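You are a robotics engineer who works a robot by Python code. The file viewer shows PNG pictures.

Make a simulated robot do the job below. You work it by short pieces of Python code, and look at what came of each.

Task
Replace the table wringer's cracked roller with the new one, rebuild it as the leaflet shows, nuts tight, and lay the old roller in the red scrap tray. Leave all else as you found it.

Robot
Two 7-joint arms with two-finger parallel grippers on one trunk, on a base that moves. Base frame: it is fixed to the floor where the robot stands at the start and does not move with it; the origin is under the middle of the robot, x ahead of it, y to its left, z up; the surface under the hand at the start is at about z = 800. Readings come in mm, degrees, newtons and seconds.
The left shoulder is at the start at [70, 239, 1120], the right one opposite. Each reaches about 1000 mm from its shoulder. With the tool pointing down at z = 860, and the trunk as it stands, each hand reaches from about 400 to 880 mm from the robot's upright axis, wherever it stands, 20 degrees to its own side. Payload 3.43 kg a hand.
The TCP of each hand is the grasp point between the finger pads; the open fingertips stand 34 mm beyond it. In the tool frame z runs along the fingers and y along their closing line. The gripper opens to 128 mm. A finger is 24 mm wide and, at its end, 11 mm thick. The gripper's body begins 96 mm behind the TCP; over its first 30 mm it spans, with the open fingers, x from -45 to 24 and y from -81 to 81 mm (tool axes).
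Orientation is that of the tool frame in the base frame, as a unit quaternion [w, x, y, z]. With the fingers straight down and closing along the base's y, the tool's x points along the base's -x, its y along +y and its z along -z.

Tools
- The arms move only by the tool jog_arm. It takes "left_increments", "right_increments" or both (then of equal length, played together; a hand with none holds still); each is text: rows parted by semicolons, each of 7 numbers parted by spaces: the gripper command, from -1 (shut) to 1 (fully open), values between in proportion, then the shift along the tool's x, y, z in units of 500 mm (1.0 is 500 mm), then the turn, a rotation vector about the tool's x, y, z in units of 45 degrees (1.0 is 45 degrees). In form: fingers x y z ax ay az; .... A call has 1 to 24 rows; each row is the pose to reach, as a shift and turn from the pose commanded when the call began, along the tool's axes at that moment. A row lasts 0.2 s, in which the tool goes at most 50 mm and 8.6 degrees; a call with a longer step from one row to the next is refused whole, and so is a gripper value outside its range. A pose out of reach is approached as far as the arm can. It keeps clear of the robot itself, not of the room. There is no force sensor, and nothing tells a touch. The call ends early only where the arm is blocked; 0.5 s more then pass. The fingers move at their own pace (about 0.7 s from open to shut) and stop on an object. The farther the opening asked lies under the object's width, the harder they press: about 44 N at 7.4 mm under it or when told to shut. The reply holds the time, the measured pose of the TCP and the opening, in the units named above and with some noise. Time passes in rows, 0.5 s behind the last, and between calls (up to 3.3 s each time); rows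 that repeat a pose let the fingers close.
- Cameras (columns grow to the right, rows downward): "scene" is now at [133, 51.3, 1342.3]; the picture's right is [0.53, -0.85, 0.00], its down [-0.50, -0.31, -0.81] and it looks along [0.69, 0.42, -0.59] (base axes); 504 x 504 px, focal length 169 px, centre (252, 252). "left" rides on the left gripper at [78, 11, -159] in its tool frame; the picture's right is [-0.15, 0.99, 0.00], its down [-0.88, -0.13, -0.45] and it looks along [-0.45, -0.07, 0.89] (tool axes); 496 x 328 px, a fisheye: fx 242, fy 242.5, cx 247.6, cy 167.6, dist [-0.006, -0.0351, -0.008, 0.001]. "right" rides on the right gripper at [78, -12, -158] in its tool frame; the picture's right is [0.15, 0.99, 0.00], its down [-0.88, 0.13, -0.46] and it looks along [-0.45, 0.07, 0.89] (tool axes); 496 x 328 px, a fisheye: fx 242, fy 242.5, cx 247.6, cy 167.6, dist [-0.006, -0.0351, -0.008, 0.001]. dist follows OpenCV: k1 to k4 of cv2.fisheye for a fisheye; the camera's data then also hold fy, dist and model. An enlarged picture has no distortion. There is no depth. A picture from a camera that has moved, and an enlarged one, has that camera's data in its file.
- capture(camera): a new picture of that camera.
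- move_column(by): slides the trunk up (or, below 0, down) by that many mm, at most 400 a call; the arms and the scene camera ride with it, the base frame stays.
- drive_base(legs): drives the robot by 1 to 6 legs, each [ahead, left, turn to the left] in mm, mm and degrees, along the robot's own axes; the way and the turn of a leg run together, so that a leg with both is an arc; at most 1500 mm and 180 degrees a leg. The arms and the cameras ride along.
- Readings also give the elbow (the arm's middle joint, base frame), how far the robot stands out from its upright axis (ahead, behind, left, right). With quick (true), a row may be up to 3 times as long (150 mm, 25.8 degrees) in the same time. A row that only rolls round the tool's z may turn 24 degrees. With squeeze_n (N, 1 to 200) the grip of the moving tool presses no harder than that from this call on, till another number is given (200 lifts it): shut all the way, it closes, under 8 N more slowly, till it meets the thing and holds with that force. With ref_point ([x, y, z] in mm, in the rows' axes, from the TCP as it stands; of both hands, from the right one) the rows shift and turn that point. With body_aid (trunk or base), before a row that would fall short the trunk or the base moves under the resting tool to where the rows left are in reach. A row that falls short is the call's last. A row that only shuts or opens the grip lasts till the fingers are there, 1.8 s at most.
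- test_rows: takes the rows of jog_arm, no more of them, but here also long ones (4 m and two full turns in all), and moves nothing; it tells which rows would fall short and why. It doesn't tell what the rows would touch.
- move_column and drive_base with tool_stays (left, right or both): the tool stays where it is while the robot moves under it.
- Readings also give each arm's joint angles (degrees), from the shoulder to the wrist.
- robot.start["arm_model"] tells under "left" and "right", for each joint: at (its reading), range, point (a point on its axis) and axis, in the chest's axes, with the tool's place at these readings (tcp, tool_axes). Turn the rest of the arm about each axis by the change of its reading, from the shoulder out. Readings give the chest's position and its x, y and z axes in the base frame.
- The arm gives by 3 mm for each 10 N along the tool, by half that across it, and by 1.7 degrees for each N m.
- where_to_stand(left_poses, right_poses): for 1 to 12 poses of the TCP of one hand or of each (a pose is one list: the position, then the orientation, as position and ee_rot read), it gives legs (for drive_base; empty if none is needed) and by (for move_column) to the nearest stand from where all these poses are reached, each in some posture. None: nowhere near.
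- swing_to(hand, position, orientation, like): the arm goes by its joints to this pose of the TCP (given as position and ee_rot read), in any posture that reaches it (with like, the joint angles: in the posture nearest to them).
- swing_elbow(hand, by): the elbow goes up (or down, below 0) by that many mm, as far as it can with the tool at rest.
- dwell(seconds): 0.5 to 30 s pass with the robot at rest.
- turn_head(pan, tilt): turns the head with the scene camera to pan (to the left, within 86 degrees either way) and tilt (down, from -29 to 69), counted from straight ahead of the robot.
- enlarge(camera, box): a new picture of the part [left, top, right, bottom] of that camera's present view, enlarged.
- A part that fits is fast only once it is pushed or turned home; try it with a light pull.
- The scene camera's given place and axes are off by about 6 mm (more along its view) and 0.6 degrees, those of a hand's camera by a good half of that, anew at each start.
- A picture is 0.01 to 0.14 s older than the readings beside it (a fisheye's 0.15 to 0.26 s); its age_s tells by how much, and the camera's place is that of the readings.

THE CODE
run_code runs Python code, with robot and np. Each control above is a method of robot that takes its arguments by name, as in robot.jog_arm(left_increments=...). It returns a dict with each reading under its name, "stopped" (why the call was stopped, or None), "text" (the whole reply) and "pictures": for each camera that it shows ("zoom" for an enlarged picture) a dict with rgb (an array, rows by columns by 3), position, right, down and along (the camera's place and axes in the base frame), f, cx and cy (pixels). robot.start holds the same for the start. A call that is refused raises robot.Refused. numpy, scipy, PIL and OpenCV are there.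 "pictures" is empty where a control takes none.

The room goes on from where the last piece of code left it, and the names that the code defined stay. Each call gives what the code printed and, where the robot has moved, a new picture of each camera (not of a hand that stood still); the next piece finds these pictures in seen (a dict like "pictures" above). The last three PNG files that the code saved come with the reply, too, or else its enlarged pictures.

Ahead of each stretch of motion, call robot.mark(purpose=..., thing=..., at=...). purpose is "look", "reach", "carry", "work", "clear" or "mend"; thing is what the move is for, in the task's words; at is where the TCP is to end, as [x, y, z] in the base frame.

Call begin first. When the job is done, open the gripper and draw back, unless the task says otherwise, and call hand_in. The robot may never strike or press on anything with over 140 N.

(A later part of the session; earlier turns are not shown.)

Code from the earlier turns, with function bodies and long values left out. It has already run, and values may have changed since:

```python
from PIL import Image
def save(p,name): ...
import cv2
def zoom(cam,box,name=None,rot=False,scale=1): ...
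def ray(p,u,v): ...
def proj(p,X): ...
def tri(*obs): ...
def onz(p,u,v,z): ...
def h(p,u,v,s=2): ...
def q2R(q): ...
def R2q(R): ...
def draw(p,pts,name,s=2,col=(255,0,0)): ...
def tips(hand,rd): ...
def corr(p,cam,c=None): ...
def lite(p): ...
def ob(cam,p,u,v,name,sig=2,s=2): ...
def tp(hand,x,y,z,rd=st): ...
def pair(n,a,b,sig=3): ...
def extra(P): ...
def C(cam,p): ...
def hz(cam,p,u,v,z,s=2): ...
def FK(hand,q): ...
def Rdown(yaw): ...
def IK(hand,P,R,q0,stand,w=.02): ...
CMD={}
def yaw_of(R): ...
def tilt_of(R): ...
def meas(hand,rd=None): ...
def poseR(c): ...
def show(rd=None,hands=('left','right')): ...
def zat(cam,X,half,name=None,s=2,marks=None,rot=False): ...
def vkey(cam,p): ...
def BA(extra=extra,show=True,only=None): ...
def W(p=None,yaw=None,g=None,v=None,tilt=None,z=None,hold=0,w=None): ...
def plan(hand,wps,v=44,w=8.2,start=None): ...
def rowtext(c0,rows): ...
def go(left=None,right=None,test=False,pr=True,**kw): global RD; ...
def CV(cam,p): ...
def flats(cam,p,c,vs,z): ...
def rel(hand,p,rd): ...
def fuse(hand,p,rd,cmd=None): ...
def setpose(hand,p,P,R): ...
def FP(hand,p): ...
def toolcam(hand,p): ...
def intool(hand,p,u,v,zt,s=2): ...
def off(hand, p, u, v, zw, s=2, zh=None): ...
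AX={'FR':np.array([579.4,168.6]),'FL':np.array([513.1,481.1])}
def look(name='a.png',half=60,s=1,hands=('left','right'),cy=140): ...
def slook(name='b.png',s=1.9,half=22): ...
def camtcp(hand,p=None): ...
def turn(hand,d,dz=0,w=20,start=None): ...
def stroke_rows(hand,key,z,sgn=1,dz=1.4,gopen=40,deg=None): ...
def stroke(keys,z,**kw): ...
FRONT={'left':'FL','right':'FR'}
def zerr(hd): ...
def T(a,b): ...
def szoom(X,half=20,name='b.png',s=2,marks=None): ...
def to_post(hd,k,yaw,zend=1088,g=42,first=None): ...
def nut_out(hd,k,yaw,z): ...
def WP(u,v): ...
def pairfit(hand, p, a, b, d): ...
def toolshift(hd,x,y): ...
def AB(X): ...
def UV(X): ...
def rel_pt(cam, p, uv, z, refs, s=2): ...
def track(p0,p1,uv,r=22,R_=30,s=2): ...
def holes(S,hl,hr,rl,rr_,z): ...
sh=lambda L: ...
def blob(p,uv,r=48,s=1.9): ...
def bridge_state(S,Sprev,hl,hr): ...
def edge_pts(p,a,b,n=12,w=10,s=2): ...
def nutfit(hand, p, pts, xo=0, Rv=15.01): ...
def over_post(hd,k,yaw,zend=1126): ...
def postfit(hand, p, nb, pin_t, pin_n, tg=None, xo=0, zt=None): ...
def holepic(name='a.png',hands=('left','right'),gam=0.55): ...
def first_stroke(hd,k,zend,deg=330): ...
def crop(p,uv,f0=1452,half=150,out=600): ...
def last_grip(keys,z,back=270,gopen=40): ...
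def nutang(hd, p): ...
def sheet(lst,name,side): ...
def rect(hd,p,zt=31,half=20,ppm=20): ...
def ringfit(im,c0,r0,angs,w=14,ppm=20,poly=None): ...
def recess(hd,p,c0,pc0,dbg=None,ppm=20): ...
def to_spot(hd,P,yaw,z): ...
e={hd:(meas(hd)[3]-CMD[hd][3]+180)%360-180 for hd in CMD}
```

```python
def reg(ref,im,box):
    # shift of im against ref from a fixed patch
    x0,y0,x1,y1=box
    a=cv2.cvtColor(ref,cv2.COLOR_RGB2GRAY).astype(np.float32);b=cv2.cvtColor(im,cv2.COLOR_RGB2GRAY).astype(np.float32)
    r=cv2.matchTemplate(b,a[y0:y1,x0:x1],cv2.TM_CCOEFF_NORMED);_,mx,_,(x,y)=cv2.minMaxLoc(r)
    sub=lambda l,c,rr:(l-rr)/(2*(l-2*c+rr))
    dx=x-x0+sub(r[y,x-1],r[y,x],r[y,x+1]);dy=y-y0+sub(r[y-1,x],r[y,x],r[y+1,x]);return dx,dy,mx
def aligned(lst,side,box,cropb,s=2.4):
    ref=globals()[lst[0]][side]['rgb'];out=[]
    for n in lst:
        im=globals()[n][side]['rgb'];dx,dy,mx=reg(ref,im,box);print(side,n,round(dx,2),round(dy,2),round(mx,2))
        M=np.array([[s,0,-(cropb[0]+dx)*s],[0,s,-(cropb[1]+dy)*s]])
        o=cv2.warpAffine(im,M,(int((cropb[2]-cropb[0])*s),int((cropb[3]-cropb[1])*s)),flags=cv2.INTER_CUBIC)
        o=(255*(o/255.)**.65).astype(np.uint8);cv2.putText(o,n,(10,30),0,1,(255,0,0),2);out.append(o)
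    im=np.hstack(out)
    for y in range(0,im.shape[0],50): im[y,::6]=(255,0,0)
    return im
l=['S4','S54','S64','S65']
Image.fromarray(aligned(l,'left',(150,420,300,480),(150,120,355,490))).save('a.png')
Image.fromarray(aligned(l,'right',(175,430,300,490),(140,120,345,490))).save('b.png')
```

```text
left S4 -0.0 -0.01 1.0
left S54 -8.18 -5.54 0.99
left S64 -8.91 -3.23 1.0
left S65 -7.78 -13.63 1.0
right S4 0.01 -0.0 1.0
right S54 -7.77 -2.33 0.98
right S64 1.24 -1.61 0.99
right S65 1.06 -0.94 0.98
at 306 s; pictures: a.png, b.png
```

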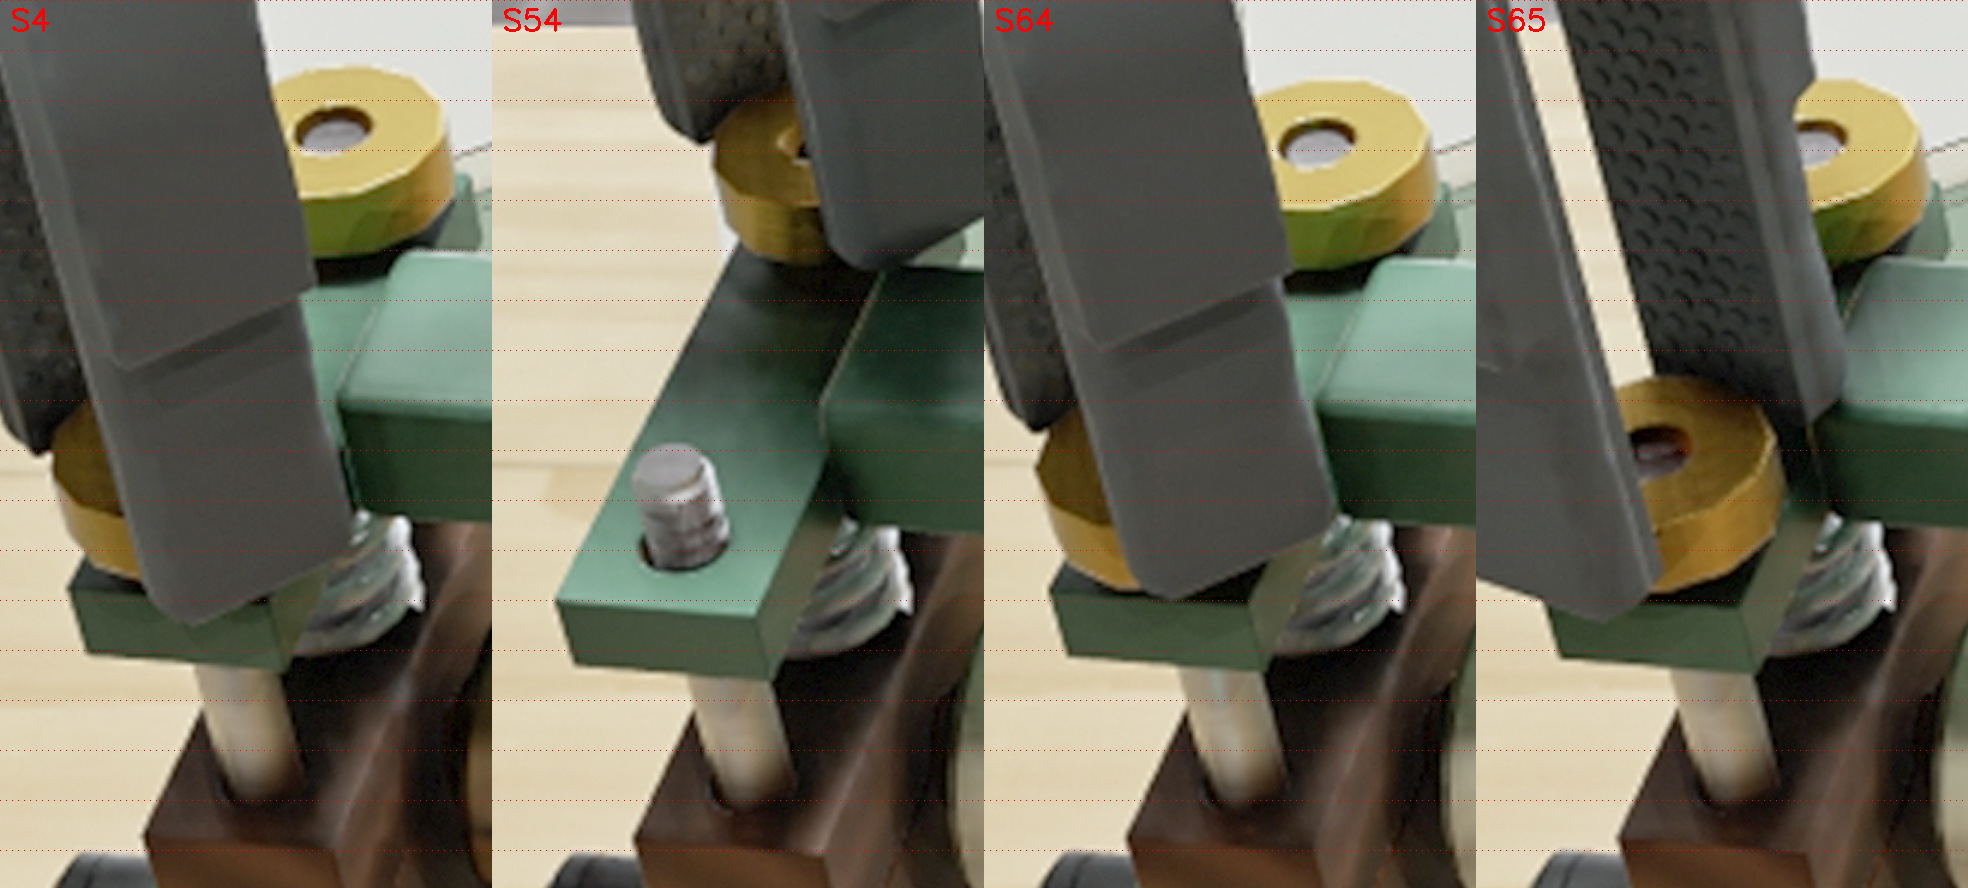

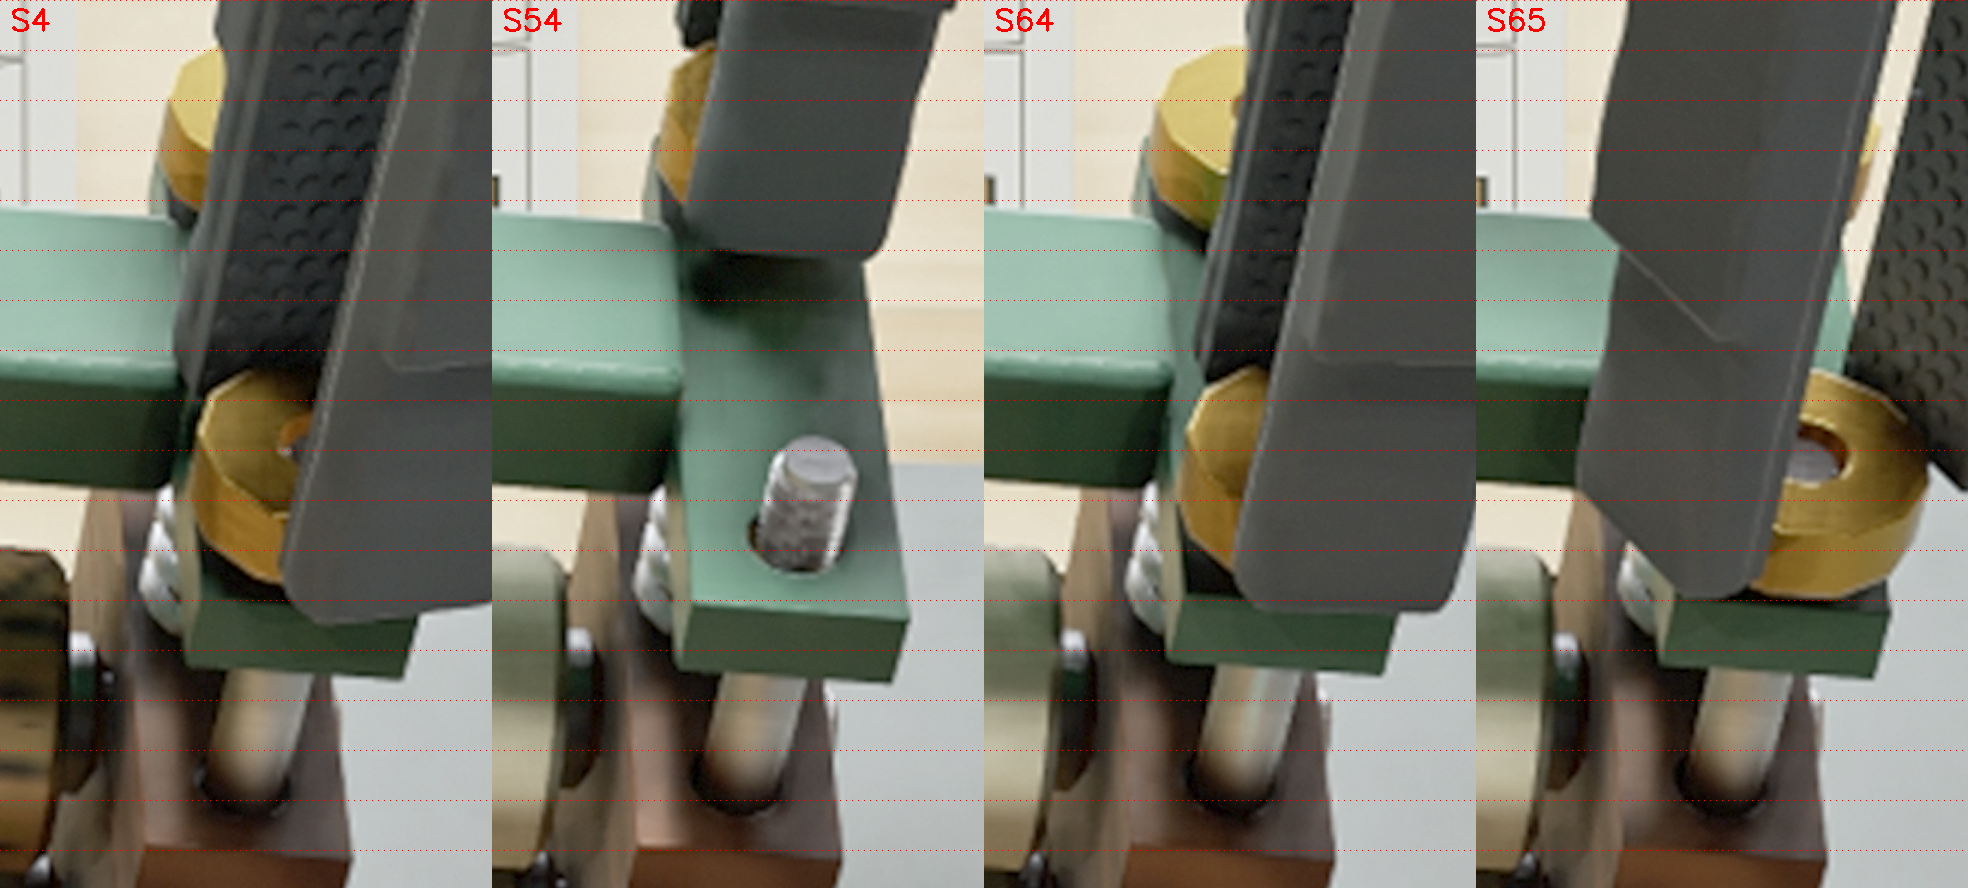

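```python
L=plan('left',[W(g=38),W(z=1079,yaw=-60),W(yaw=-30,z=1078),W(yaw=-14.5,z=1071.5,w=10,v=5,hold=1),W(g=0)],w=20)
R=plan('right',[W(g=38),W(yaw=-106,z=1071.5,w=8,v=3,hold=1)],w=20)
R=R+[R[-1]]*(len(L)-1-len(R));R=R+plan('right',[W(g=0)],start=R[-1])
print(len(L),len(R))
go(left=L,right=R,quick=True)
H20=holepic('c.png')
go(left=turn('left',-22,0,w=8),right=turn('right',-22,0,w=8))
H21=holepic('a.png')
S66=slook('b.png')
```

```text
9 9
t 308.7 stopped None chest [22.0, 135.9, 1223.4] base [17.6, 131.3, 15.6]
  left [513.7, 481.6, 1070.6, -14.5, 0.1, -0.0] err [-0.2, 0.1, -0.9, 0.02, 0.11, -0.01] w 27.6 j [100, 42, -90, 109, 99, -94, 37]
  right [578.8, 168.6, 1072.8, -106.3, -0.3, 0.2] err [0.4, -0.4, 1.3, -0.26, -0.3, 0.21] w 27.7 j [108, 31, -100, 110, -76, 85, 18]
t 309.9 stopped None chest [22.8, 137.5, 1226.5] base [17.6, 131.2, 15.6]
  left [513.8, 482.4, 1071.6, -35.2, 0.2, 0.2] err [-0.1, 0.9, 0.1, 1.33, 0.18, 0.18] w 28.4 j [99, 42, -90, 109, 98, -94, 17]
  right [578.7, 168.6, 1072.4, -126.8, -0.3, 0.3] err [0.3, -0.4, 0.9, 1.23, -0.26, 0.26] w 28.5 j [109, 31, -102, 110, -75, 83, 38]
at 310 s; pictures: scene, right, left, c.png, a.png, b.png
```

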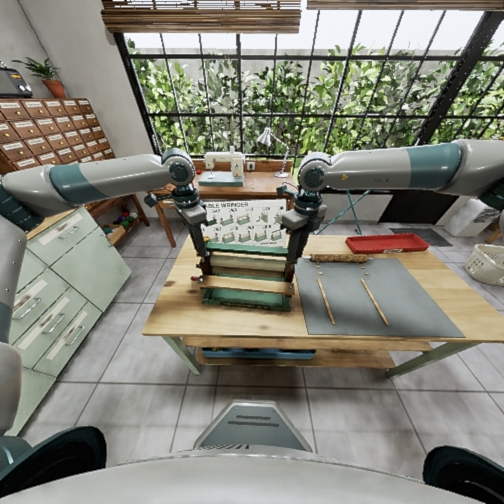

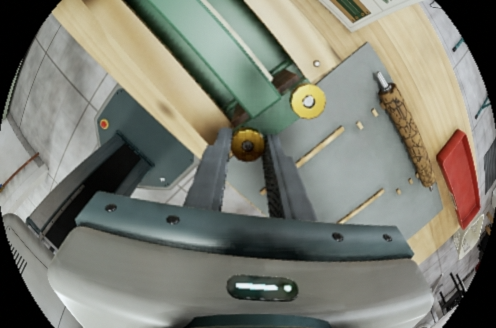

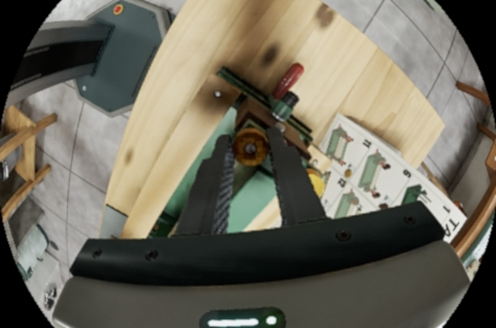

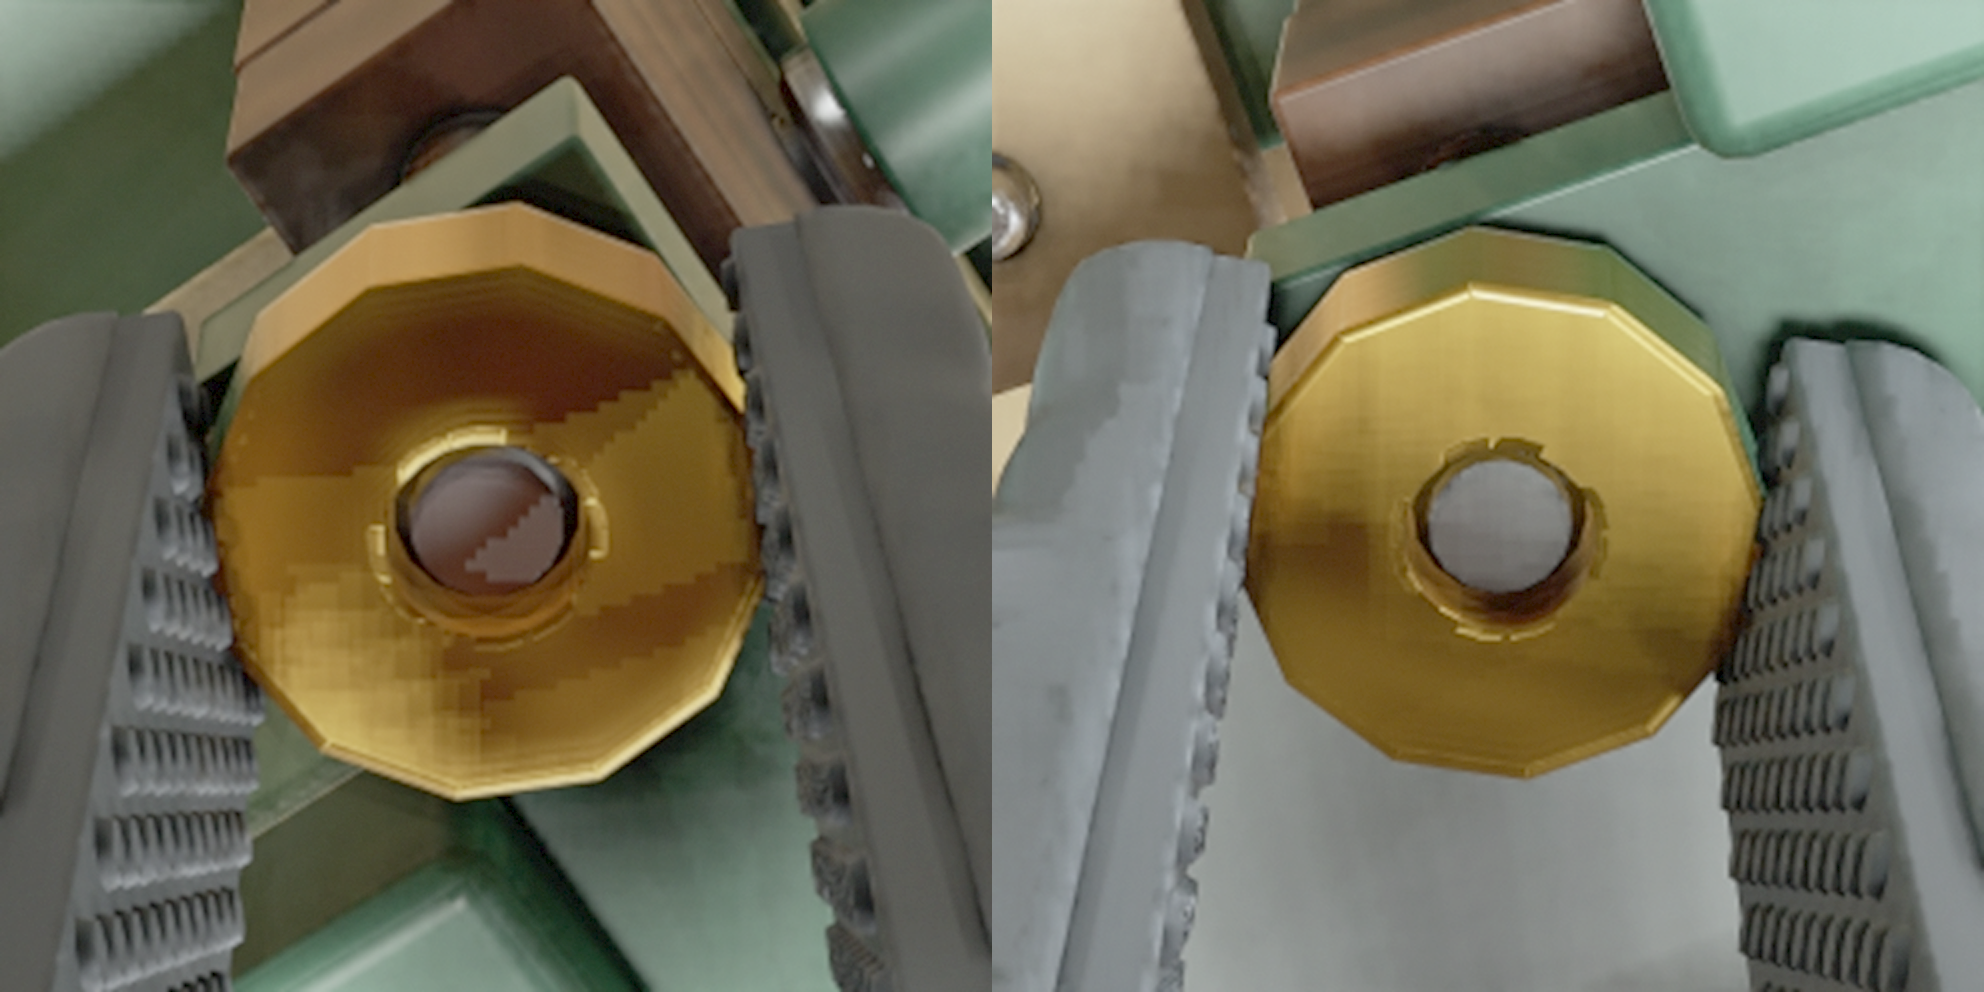

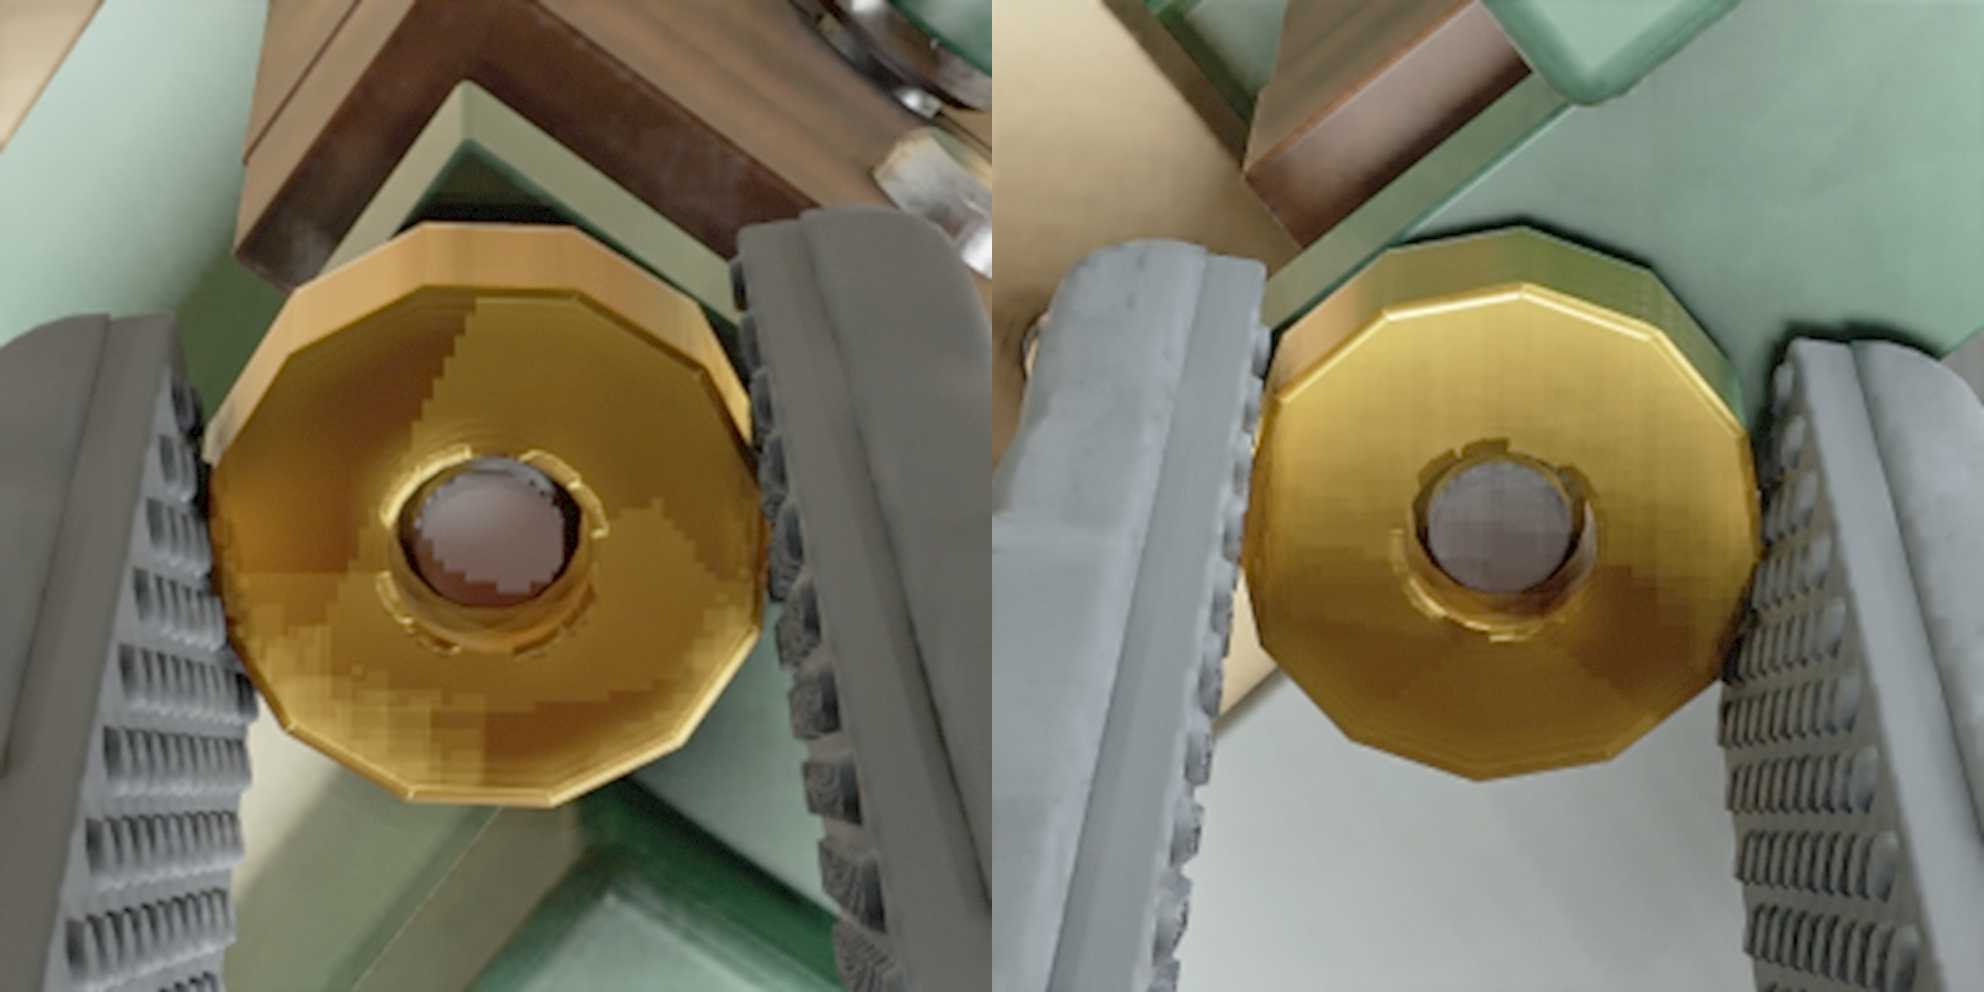

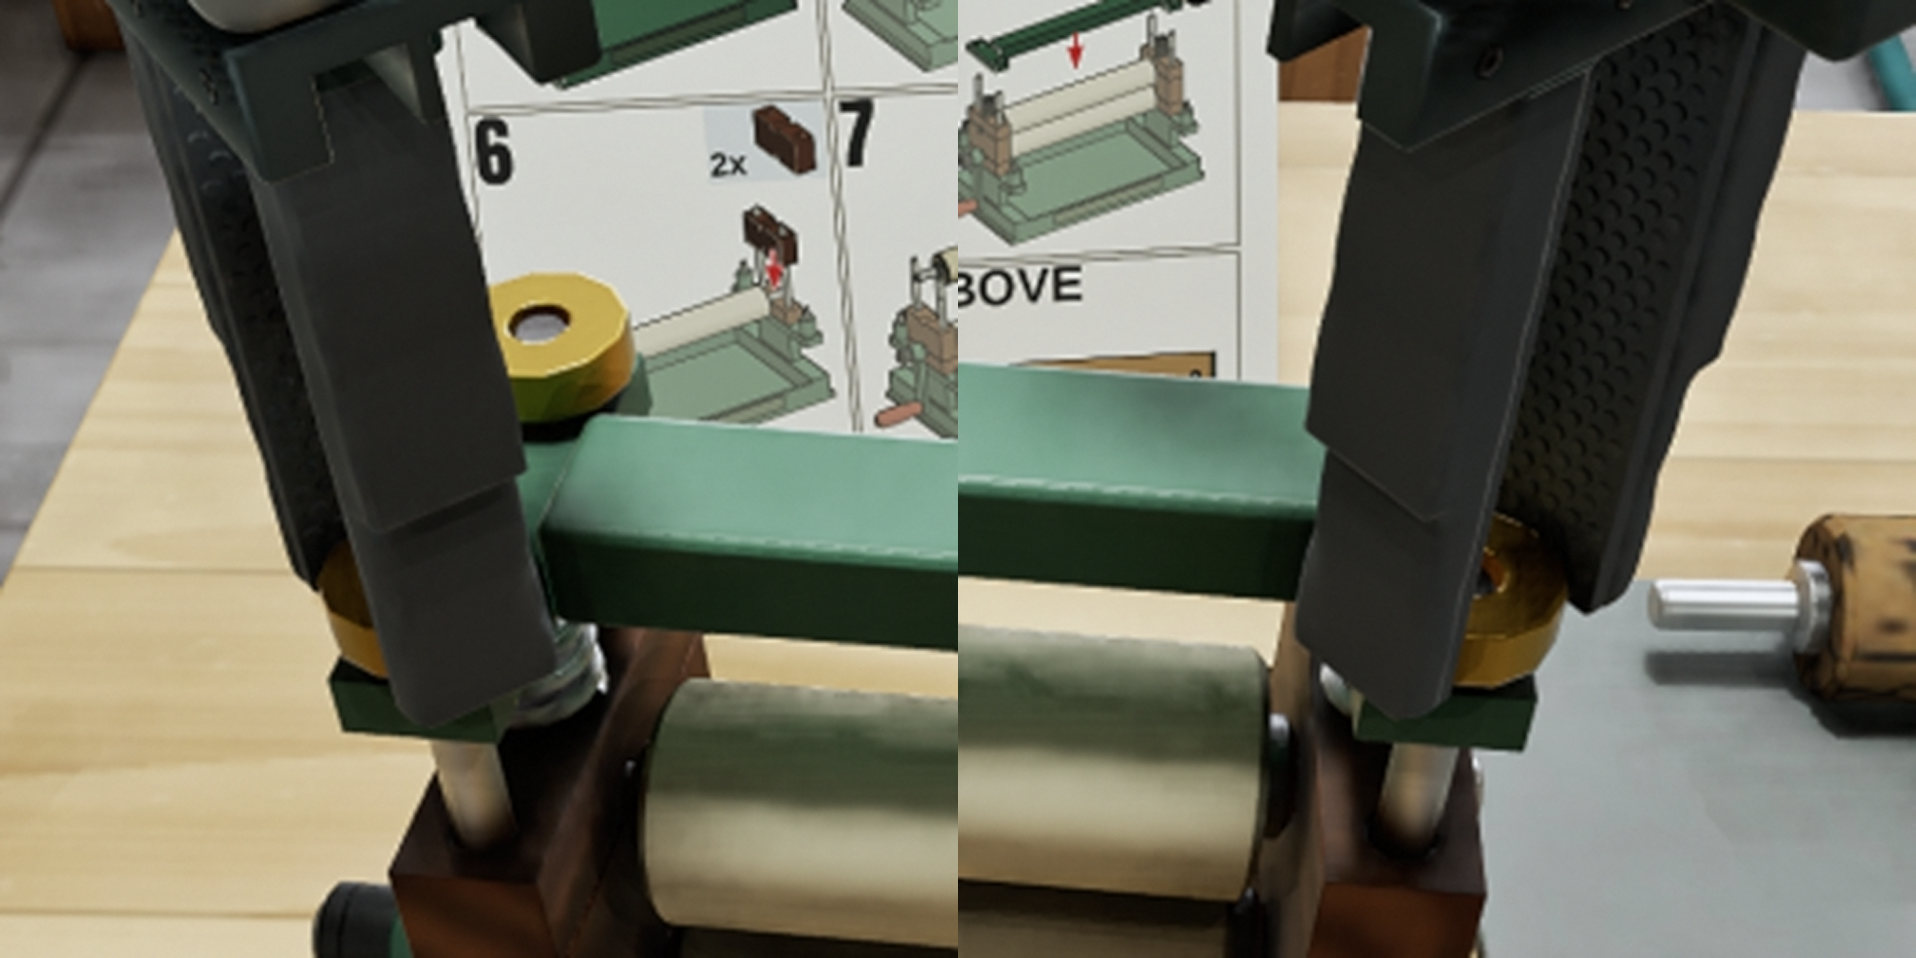

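```python
def hop(hd,k,yaw,z):
    y0=CMD[hd][3];p0=CMD[hd][:2].copy();P=AX[k]
    return plan(hd,[W(g=40),W(z=1086,v=12),W([*(p0*.5+P*.5),1092],yaw=(y0+yaw)/2,v=22),W([*P,1088],yaw=yaw,v=22),W(z=z,v=9,hold=1)],w=21)
L=hop('left','BL',-103,1071.5);R=hop('right','BR',-7,1071.5)
n=max(len(L),len(R));L=L+[L[-1]]*(n-len(L));R=R+[R[-1]]*(n-len(R))
L+=plan('left',[W(g=0)],start=L[-1]);R+=plan('right',[W(g=0)],start=R[-1])
go(left=L,right=R,test=True)
robot.mark(purpose='reach',thing='back nuts',at=[577.4,494.3,1071.5])
go(left=L,right=R,quick=True)
H22=holepic('c.png')
robot.mark(purpose='work',thing='back nuts',at=[577.4,494.3,1071.5])
go(left=turn('left',-22,0,w=8),right=turn('right',-22,0,w=8))
H23=holepic('a.png')
S67=slook('b.png')
```

```text
13 every row is in reach
t 313.1 stopped None chest [22.4, 135.3, 1227.3] base [17.6, 131.2, 15.6]
  left [577.2, 493.6, 1070.9, -103.0, 0.1, 0.2] err [-0.2, -0.7, -0.6, 0.02, 0.11, 0.23] w 28.8 j [96, 36, -86, 95, 96, -97, -59]
  right [639.8, 181.5, 1071.2, -6.8, -0.0, -0.1] err [-1.2, -0.5, -0.3, 0.23, -0.01, -0.11] w 27.8 j [100, 29, -93, 98, -81, 91, -89]
t 314.4 stopped None chest [23.1, 135.4, 1225.5] base [17.7, 131.3, 15.6]
  left [577.4, 494.1, 1070.9, -124.7, -0.0, 0.3] err [0.0, -0.2, -0.6, 0.28, -0.0, 0.26] w 27.2 j [96, 36, -86, 95, 96, -97, -81]
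  right [640.0, 181.9, 1071.1, -28.2, -0.1, 0.1] err [-1.0, -0.1, -0.4, 0.76, -0.08, 0.14] w 27.8 j [102, 29, -94, 98, -80, 90, -68]
at 314 s; pictures: scene, right, left, c.png, a.png, b.png
```

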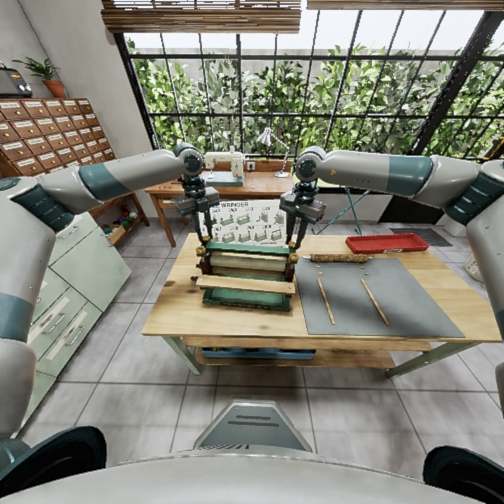

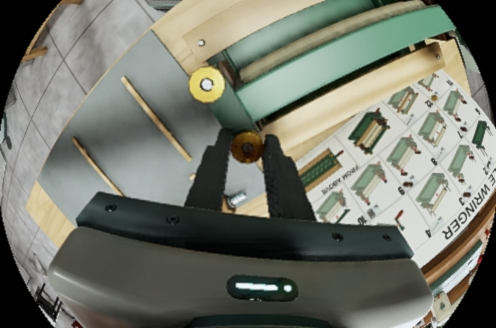

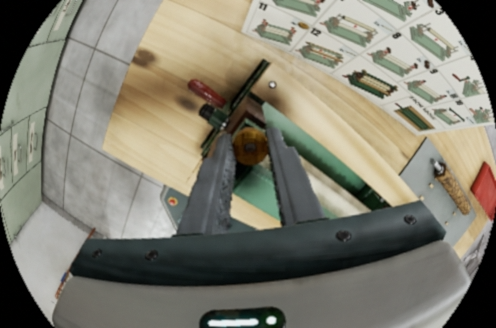

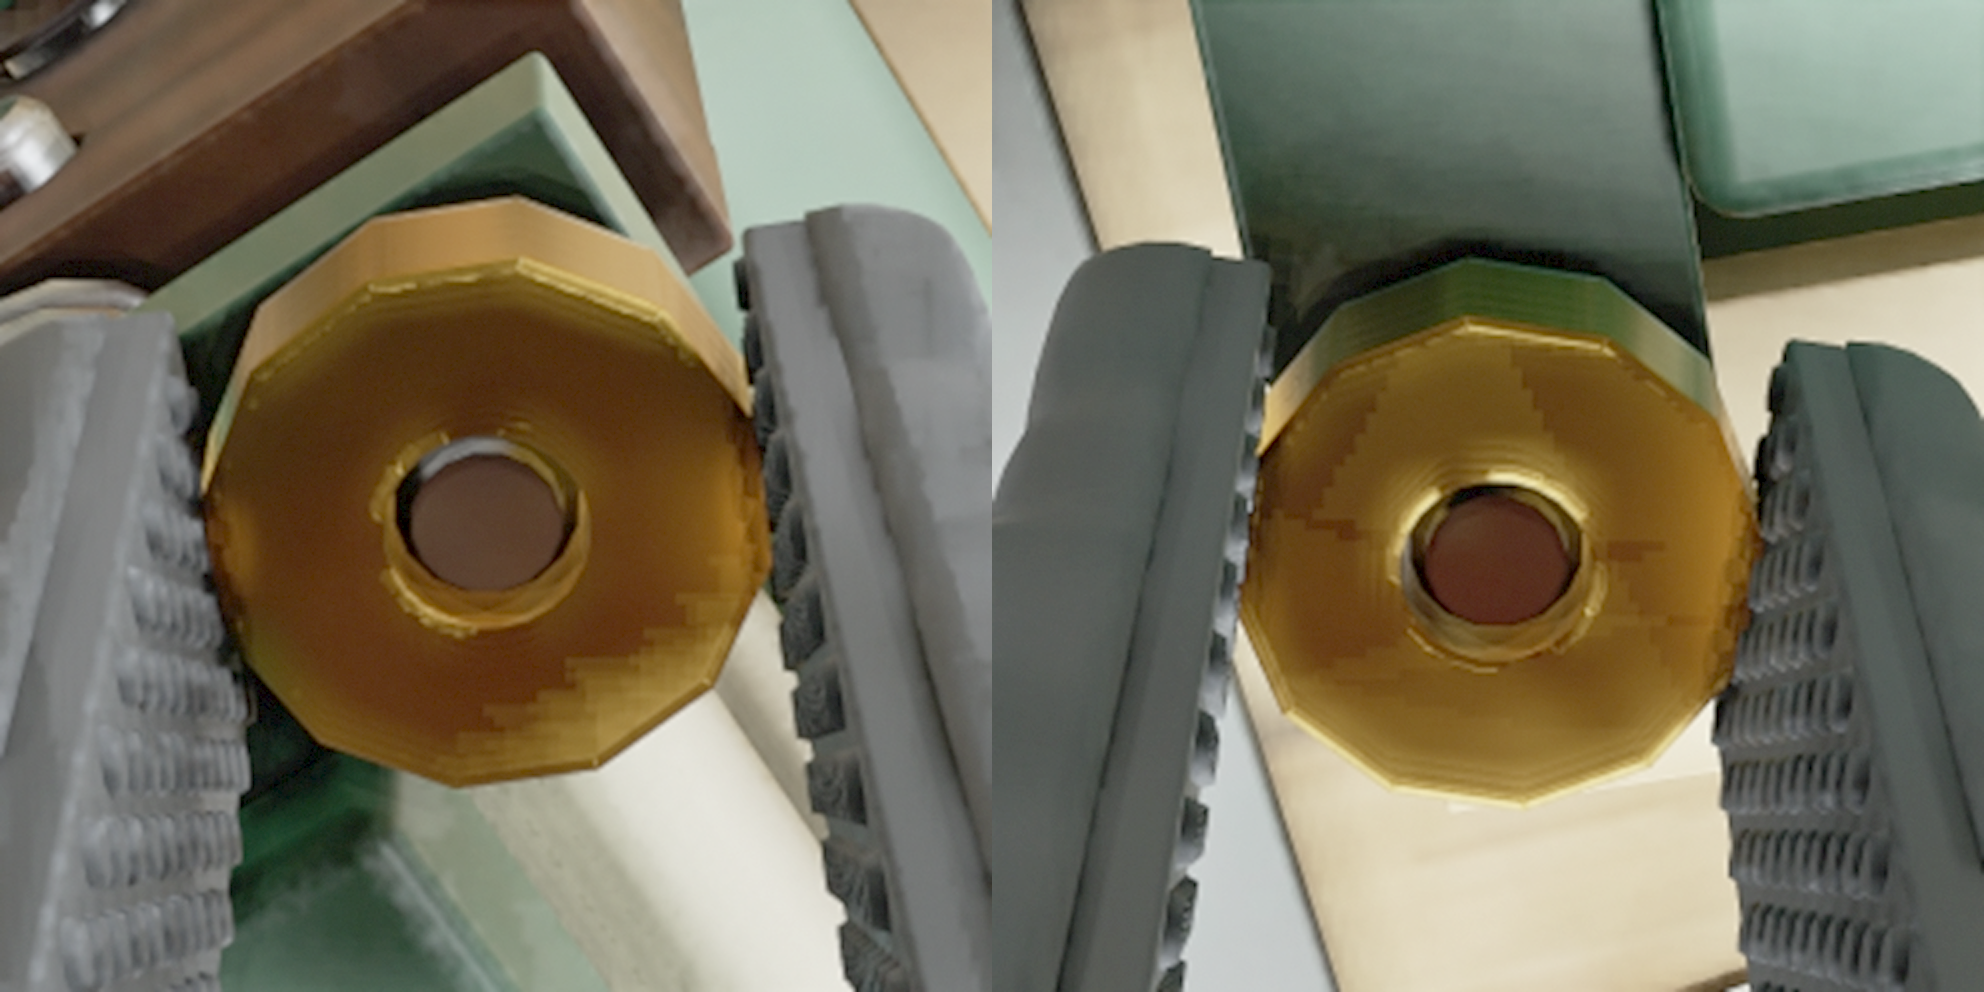

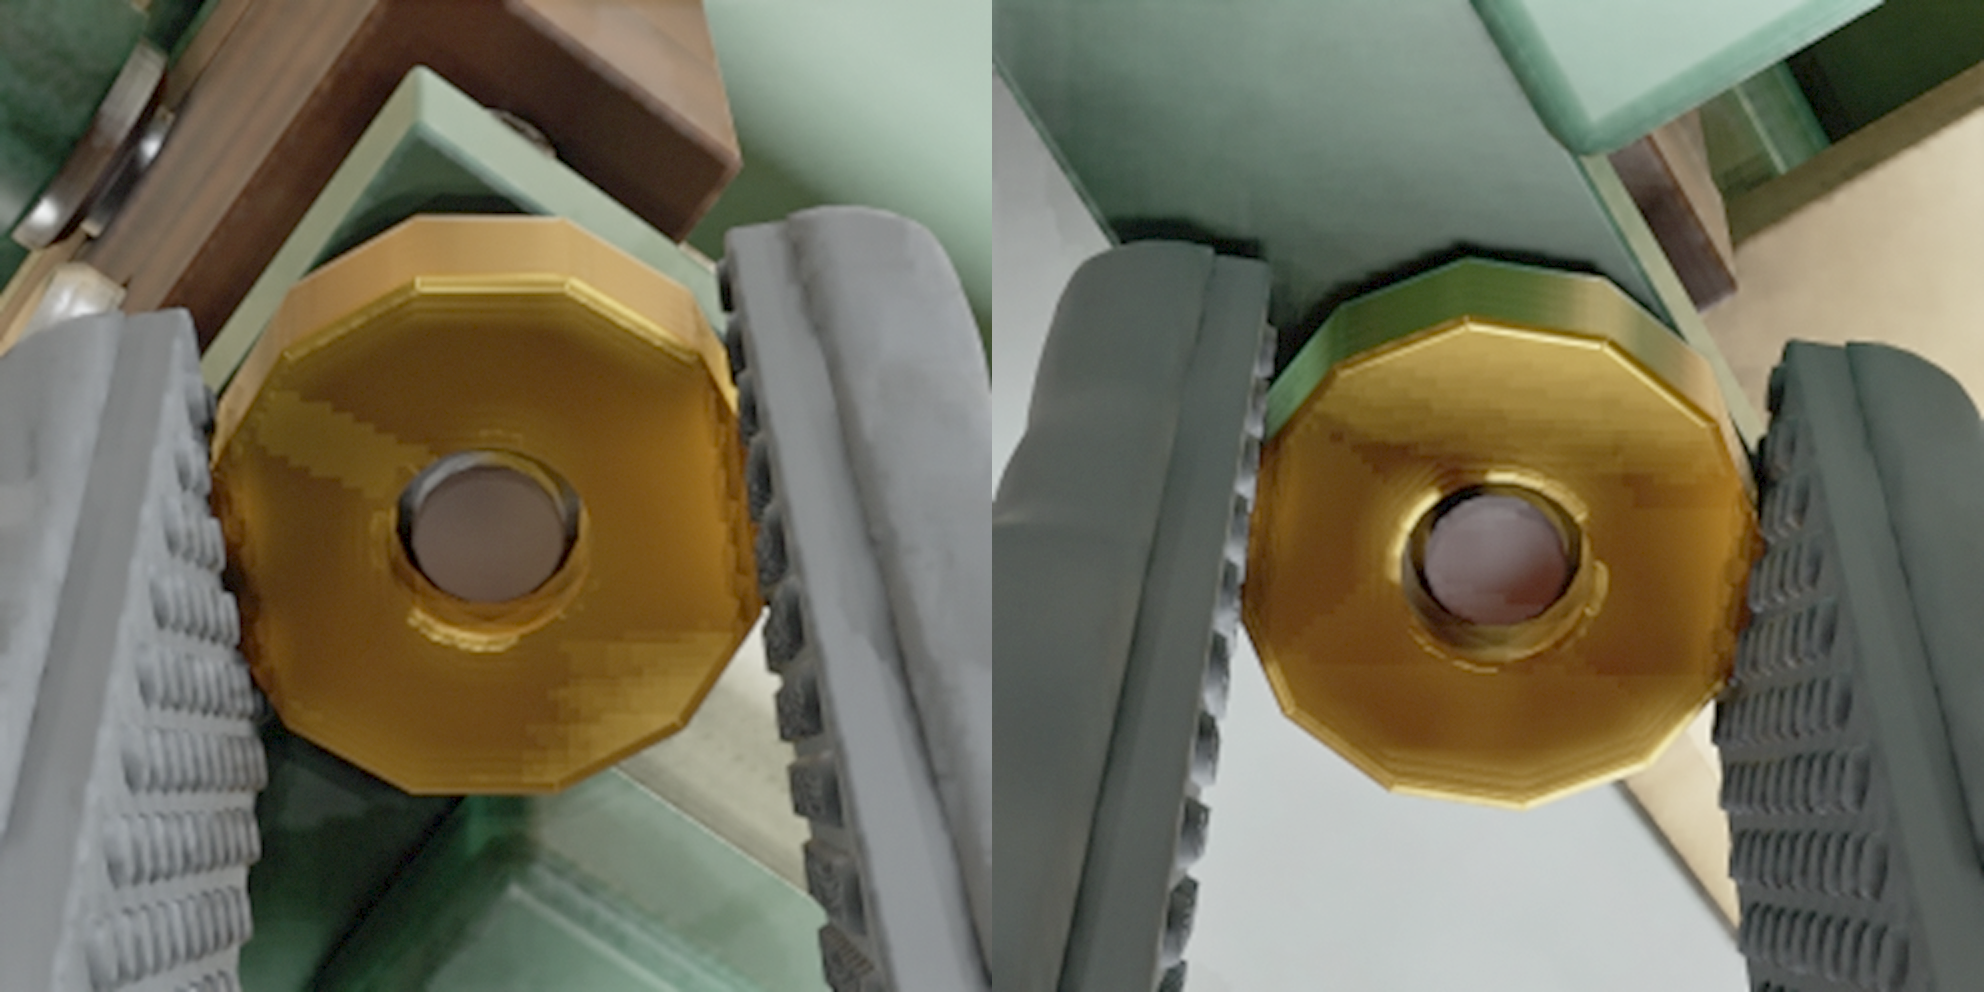

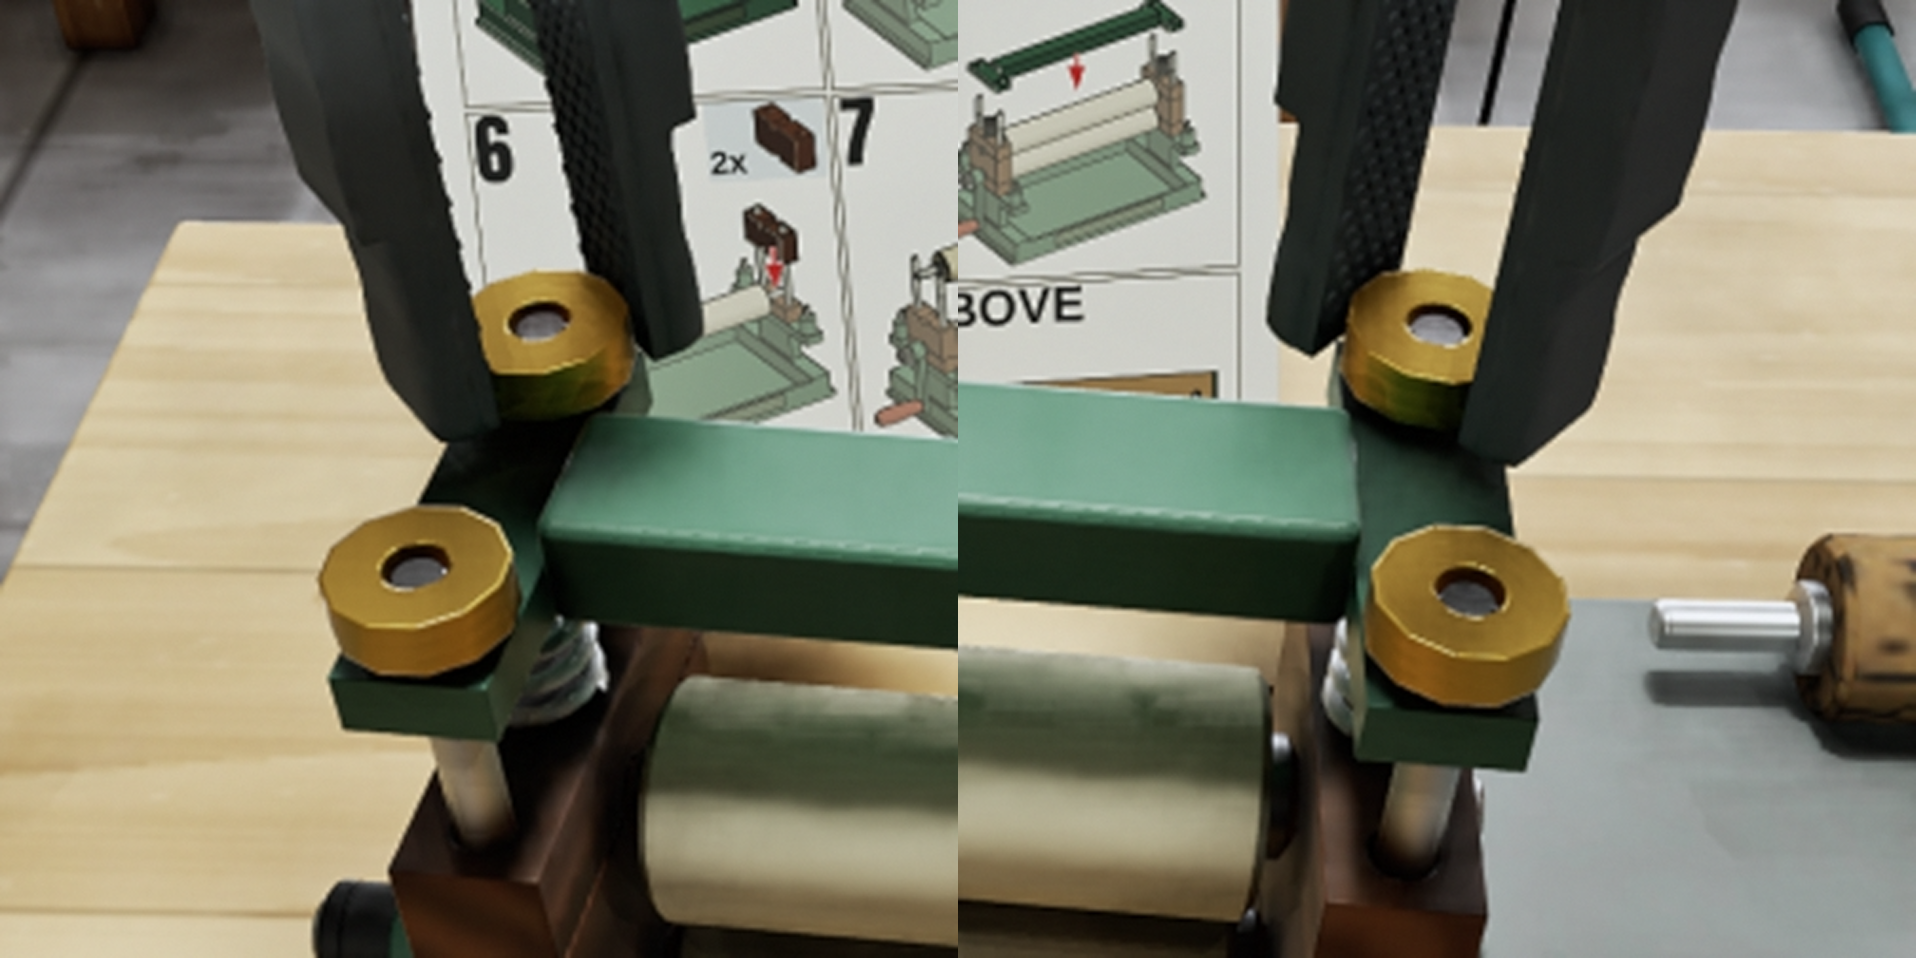

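```python
go(right=turn('right',-36,0,w=8))
H24=holepic('a.png',hands=('right',))
```

```text
t 316.0 stopped None chest [23.2, 135.5, 1225.5] base [17.6, 131.2, 15.6]
  right [640.2, 183.0, 1071.5, -63.6, 0.1, -0.1] err [-0.8, 1.0, 0.0, 1.4, 0.1, -0.06] w 28.0 j [103, 29, -96, 98, -79, 89, -33]
at 316 s; pictures: scene, right, a.png
```

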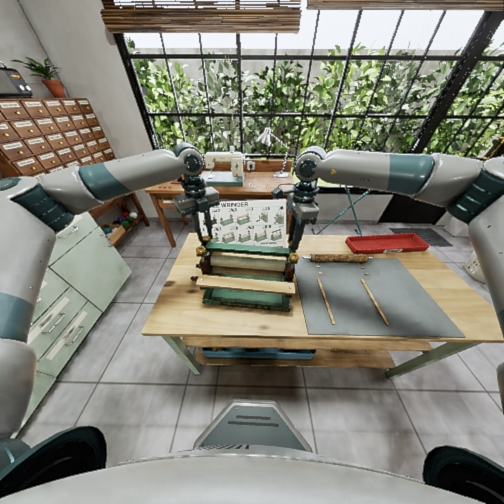

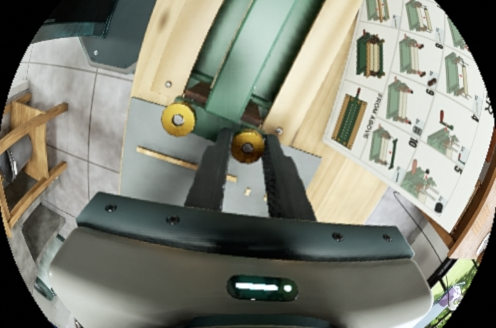

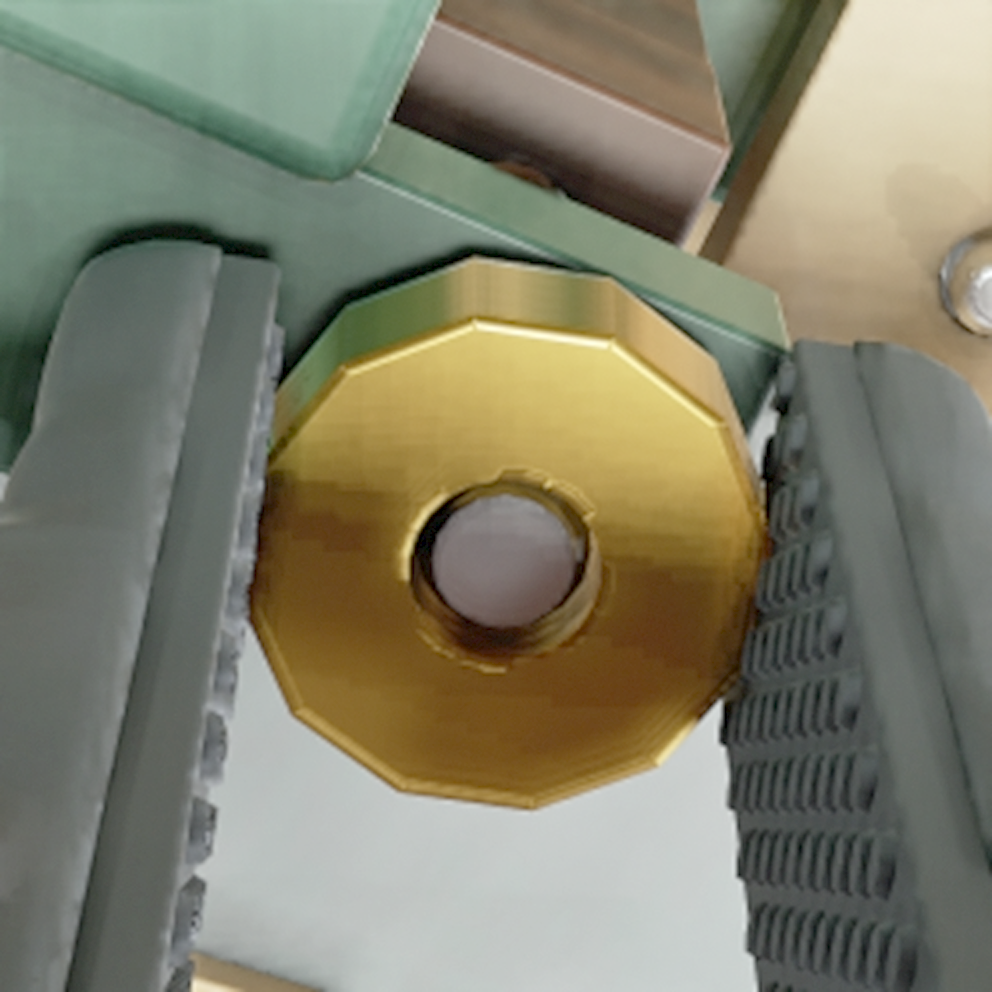

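```python
go(right=turn('right',-12,0,w=6))
H25=holepic('a.png',hands=('right',))
S68=slook('b.png')
```

```text
t 316.9 stopped None chest [22.0, 136.0, 1223.0] base [17.6, 131.2, 15.6]
  right [641.3, 180.1, 1071.0, -76.2, 0.2, -0.1] err [0.3, -1.9, -0.5, 0.81, 0.18, -0.14] w 28.6 j [104, 29, -97, 98, -78, 88, -21]
at 317 s; pictures: scene, right, a.png, b.png
```

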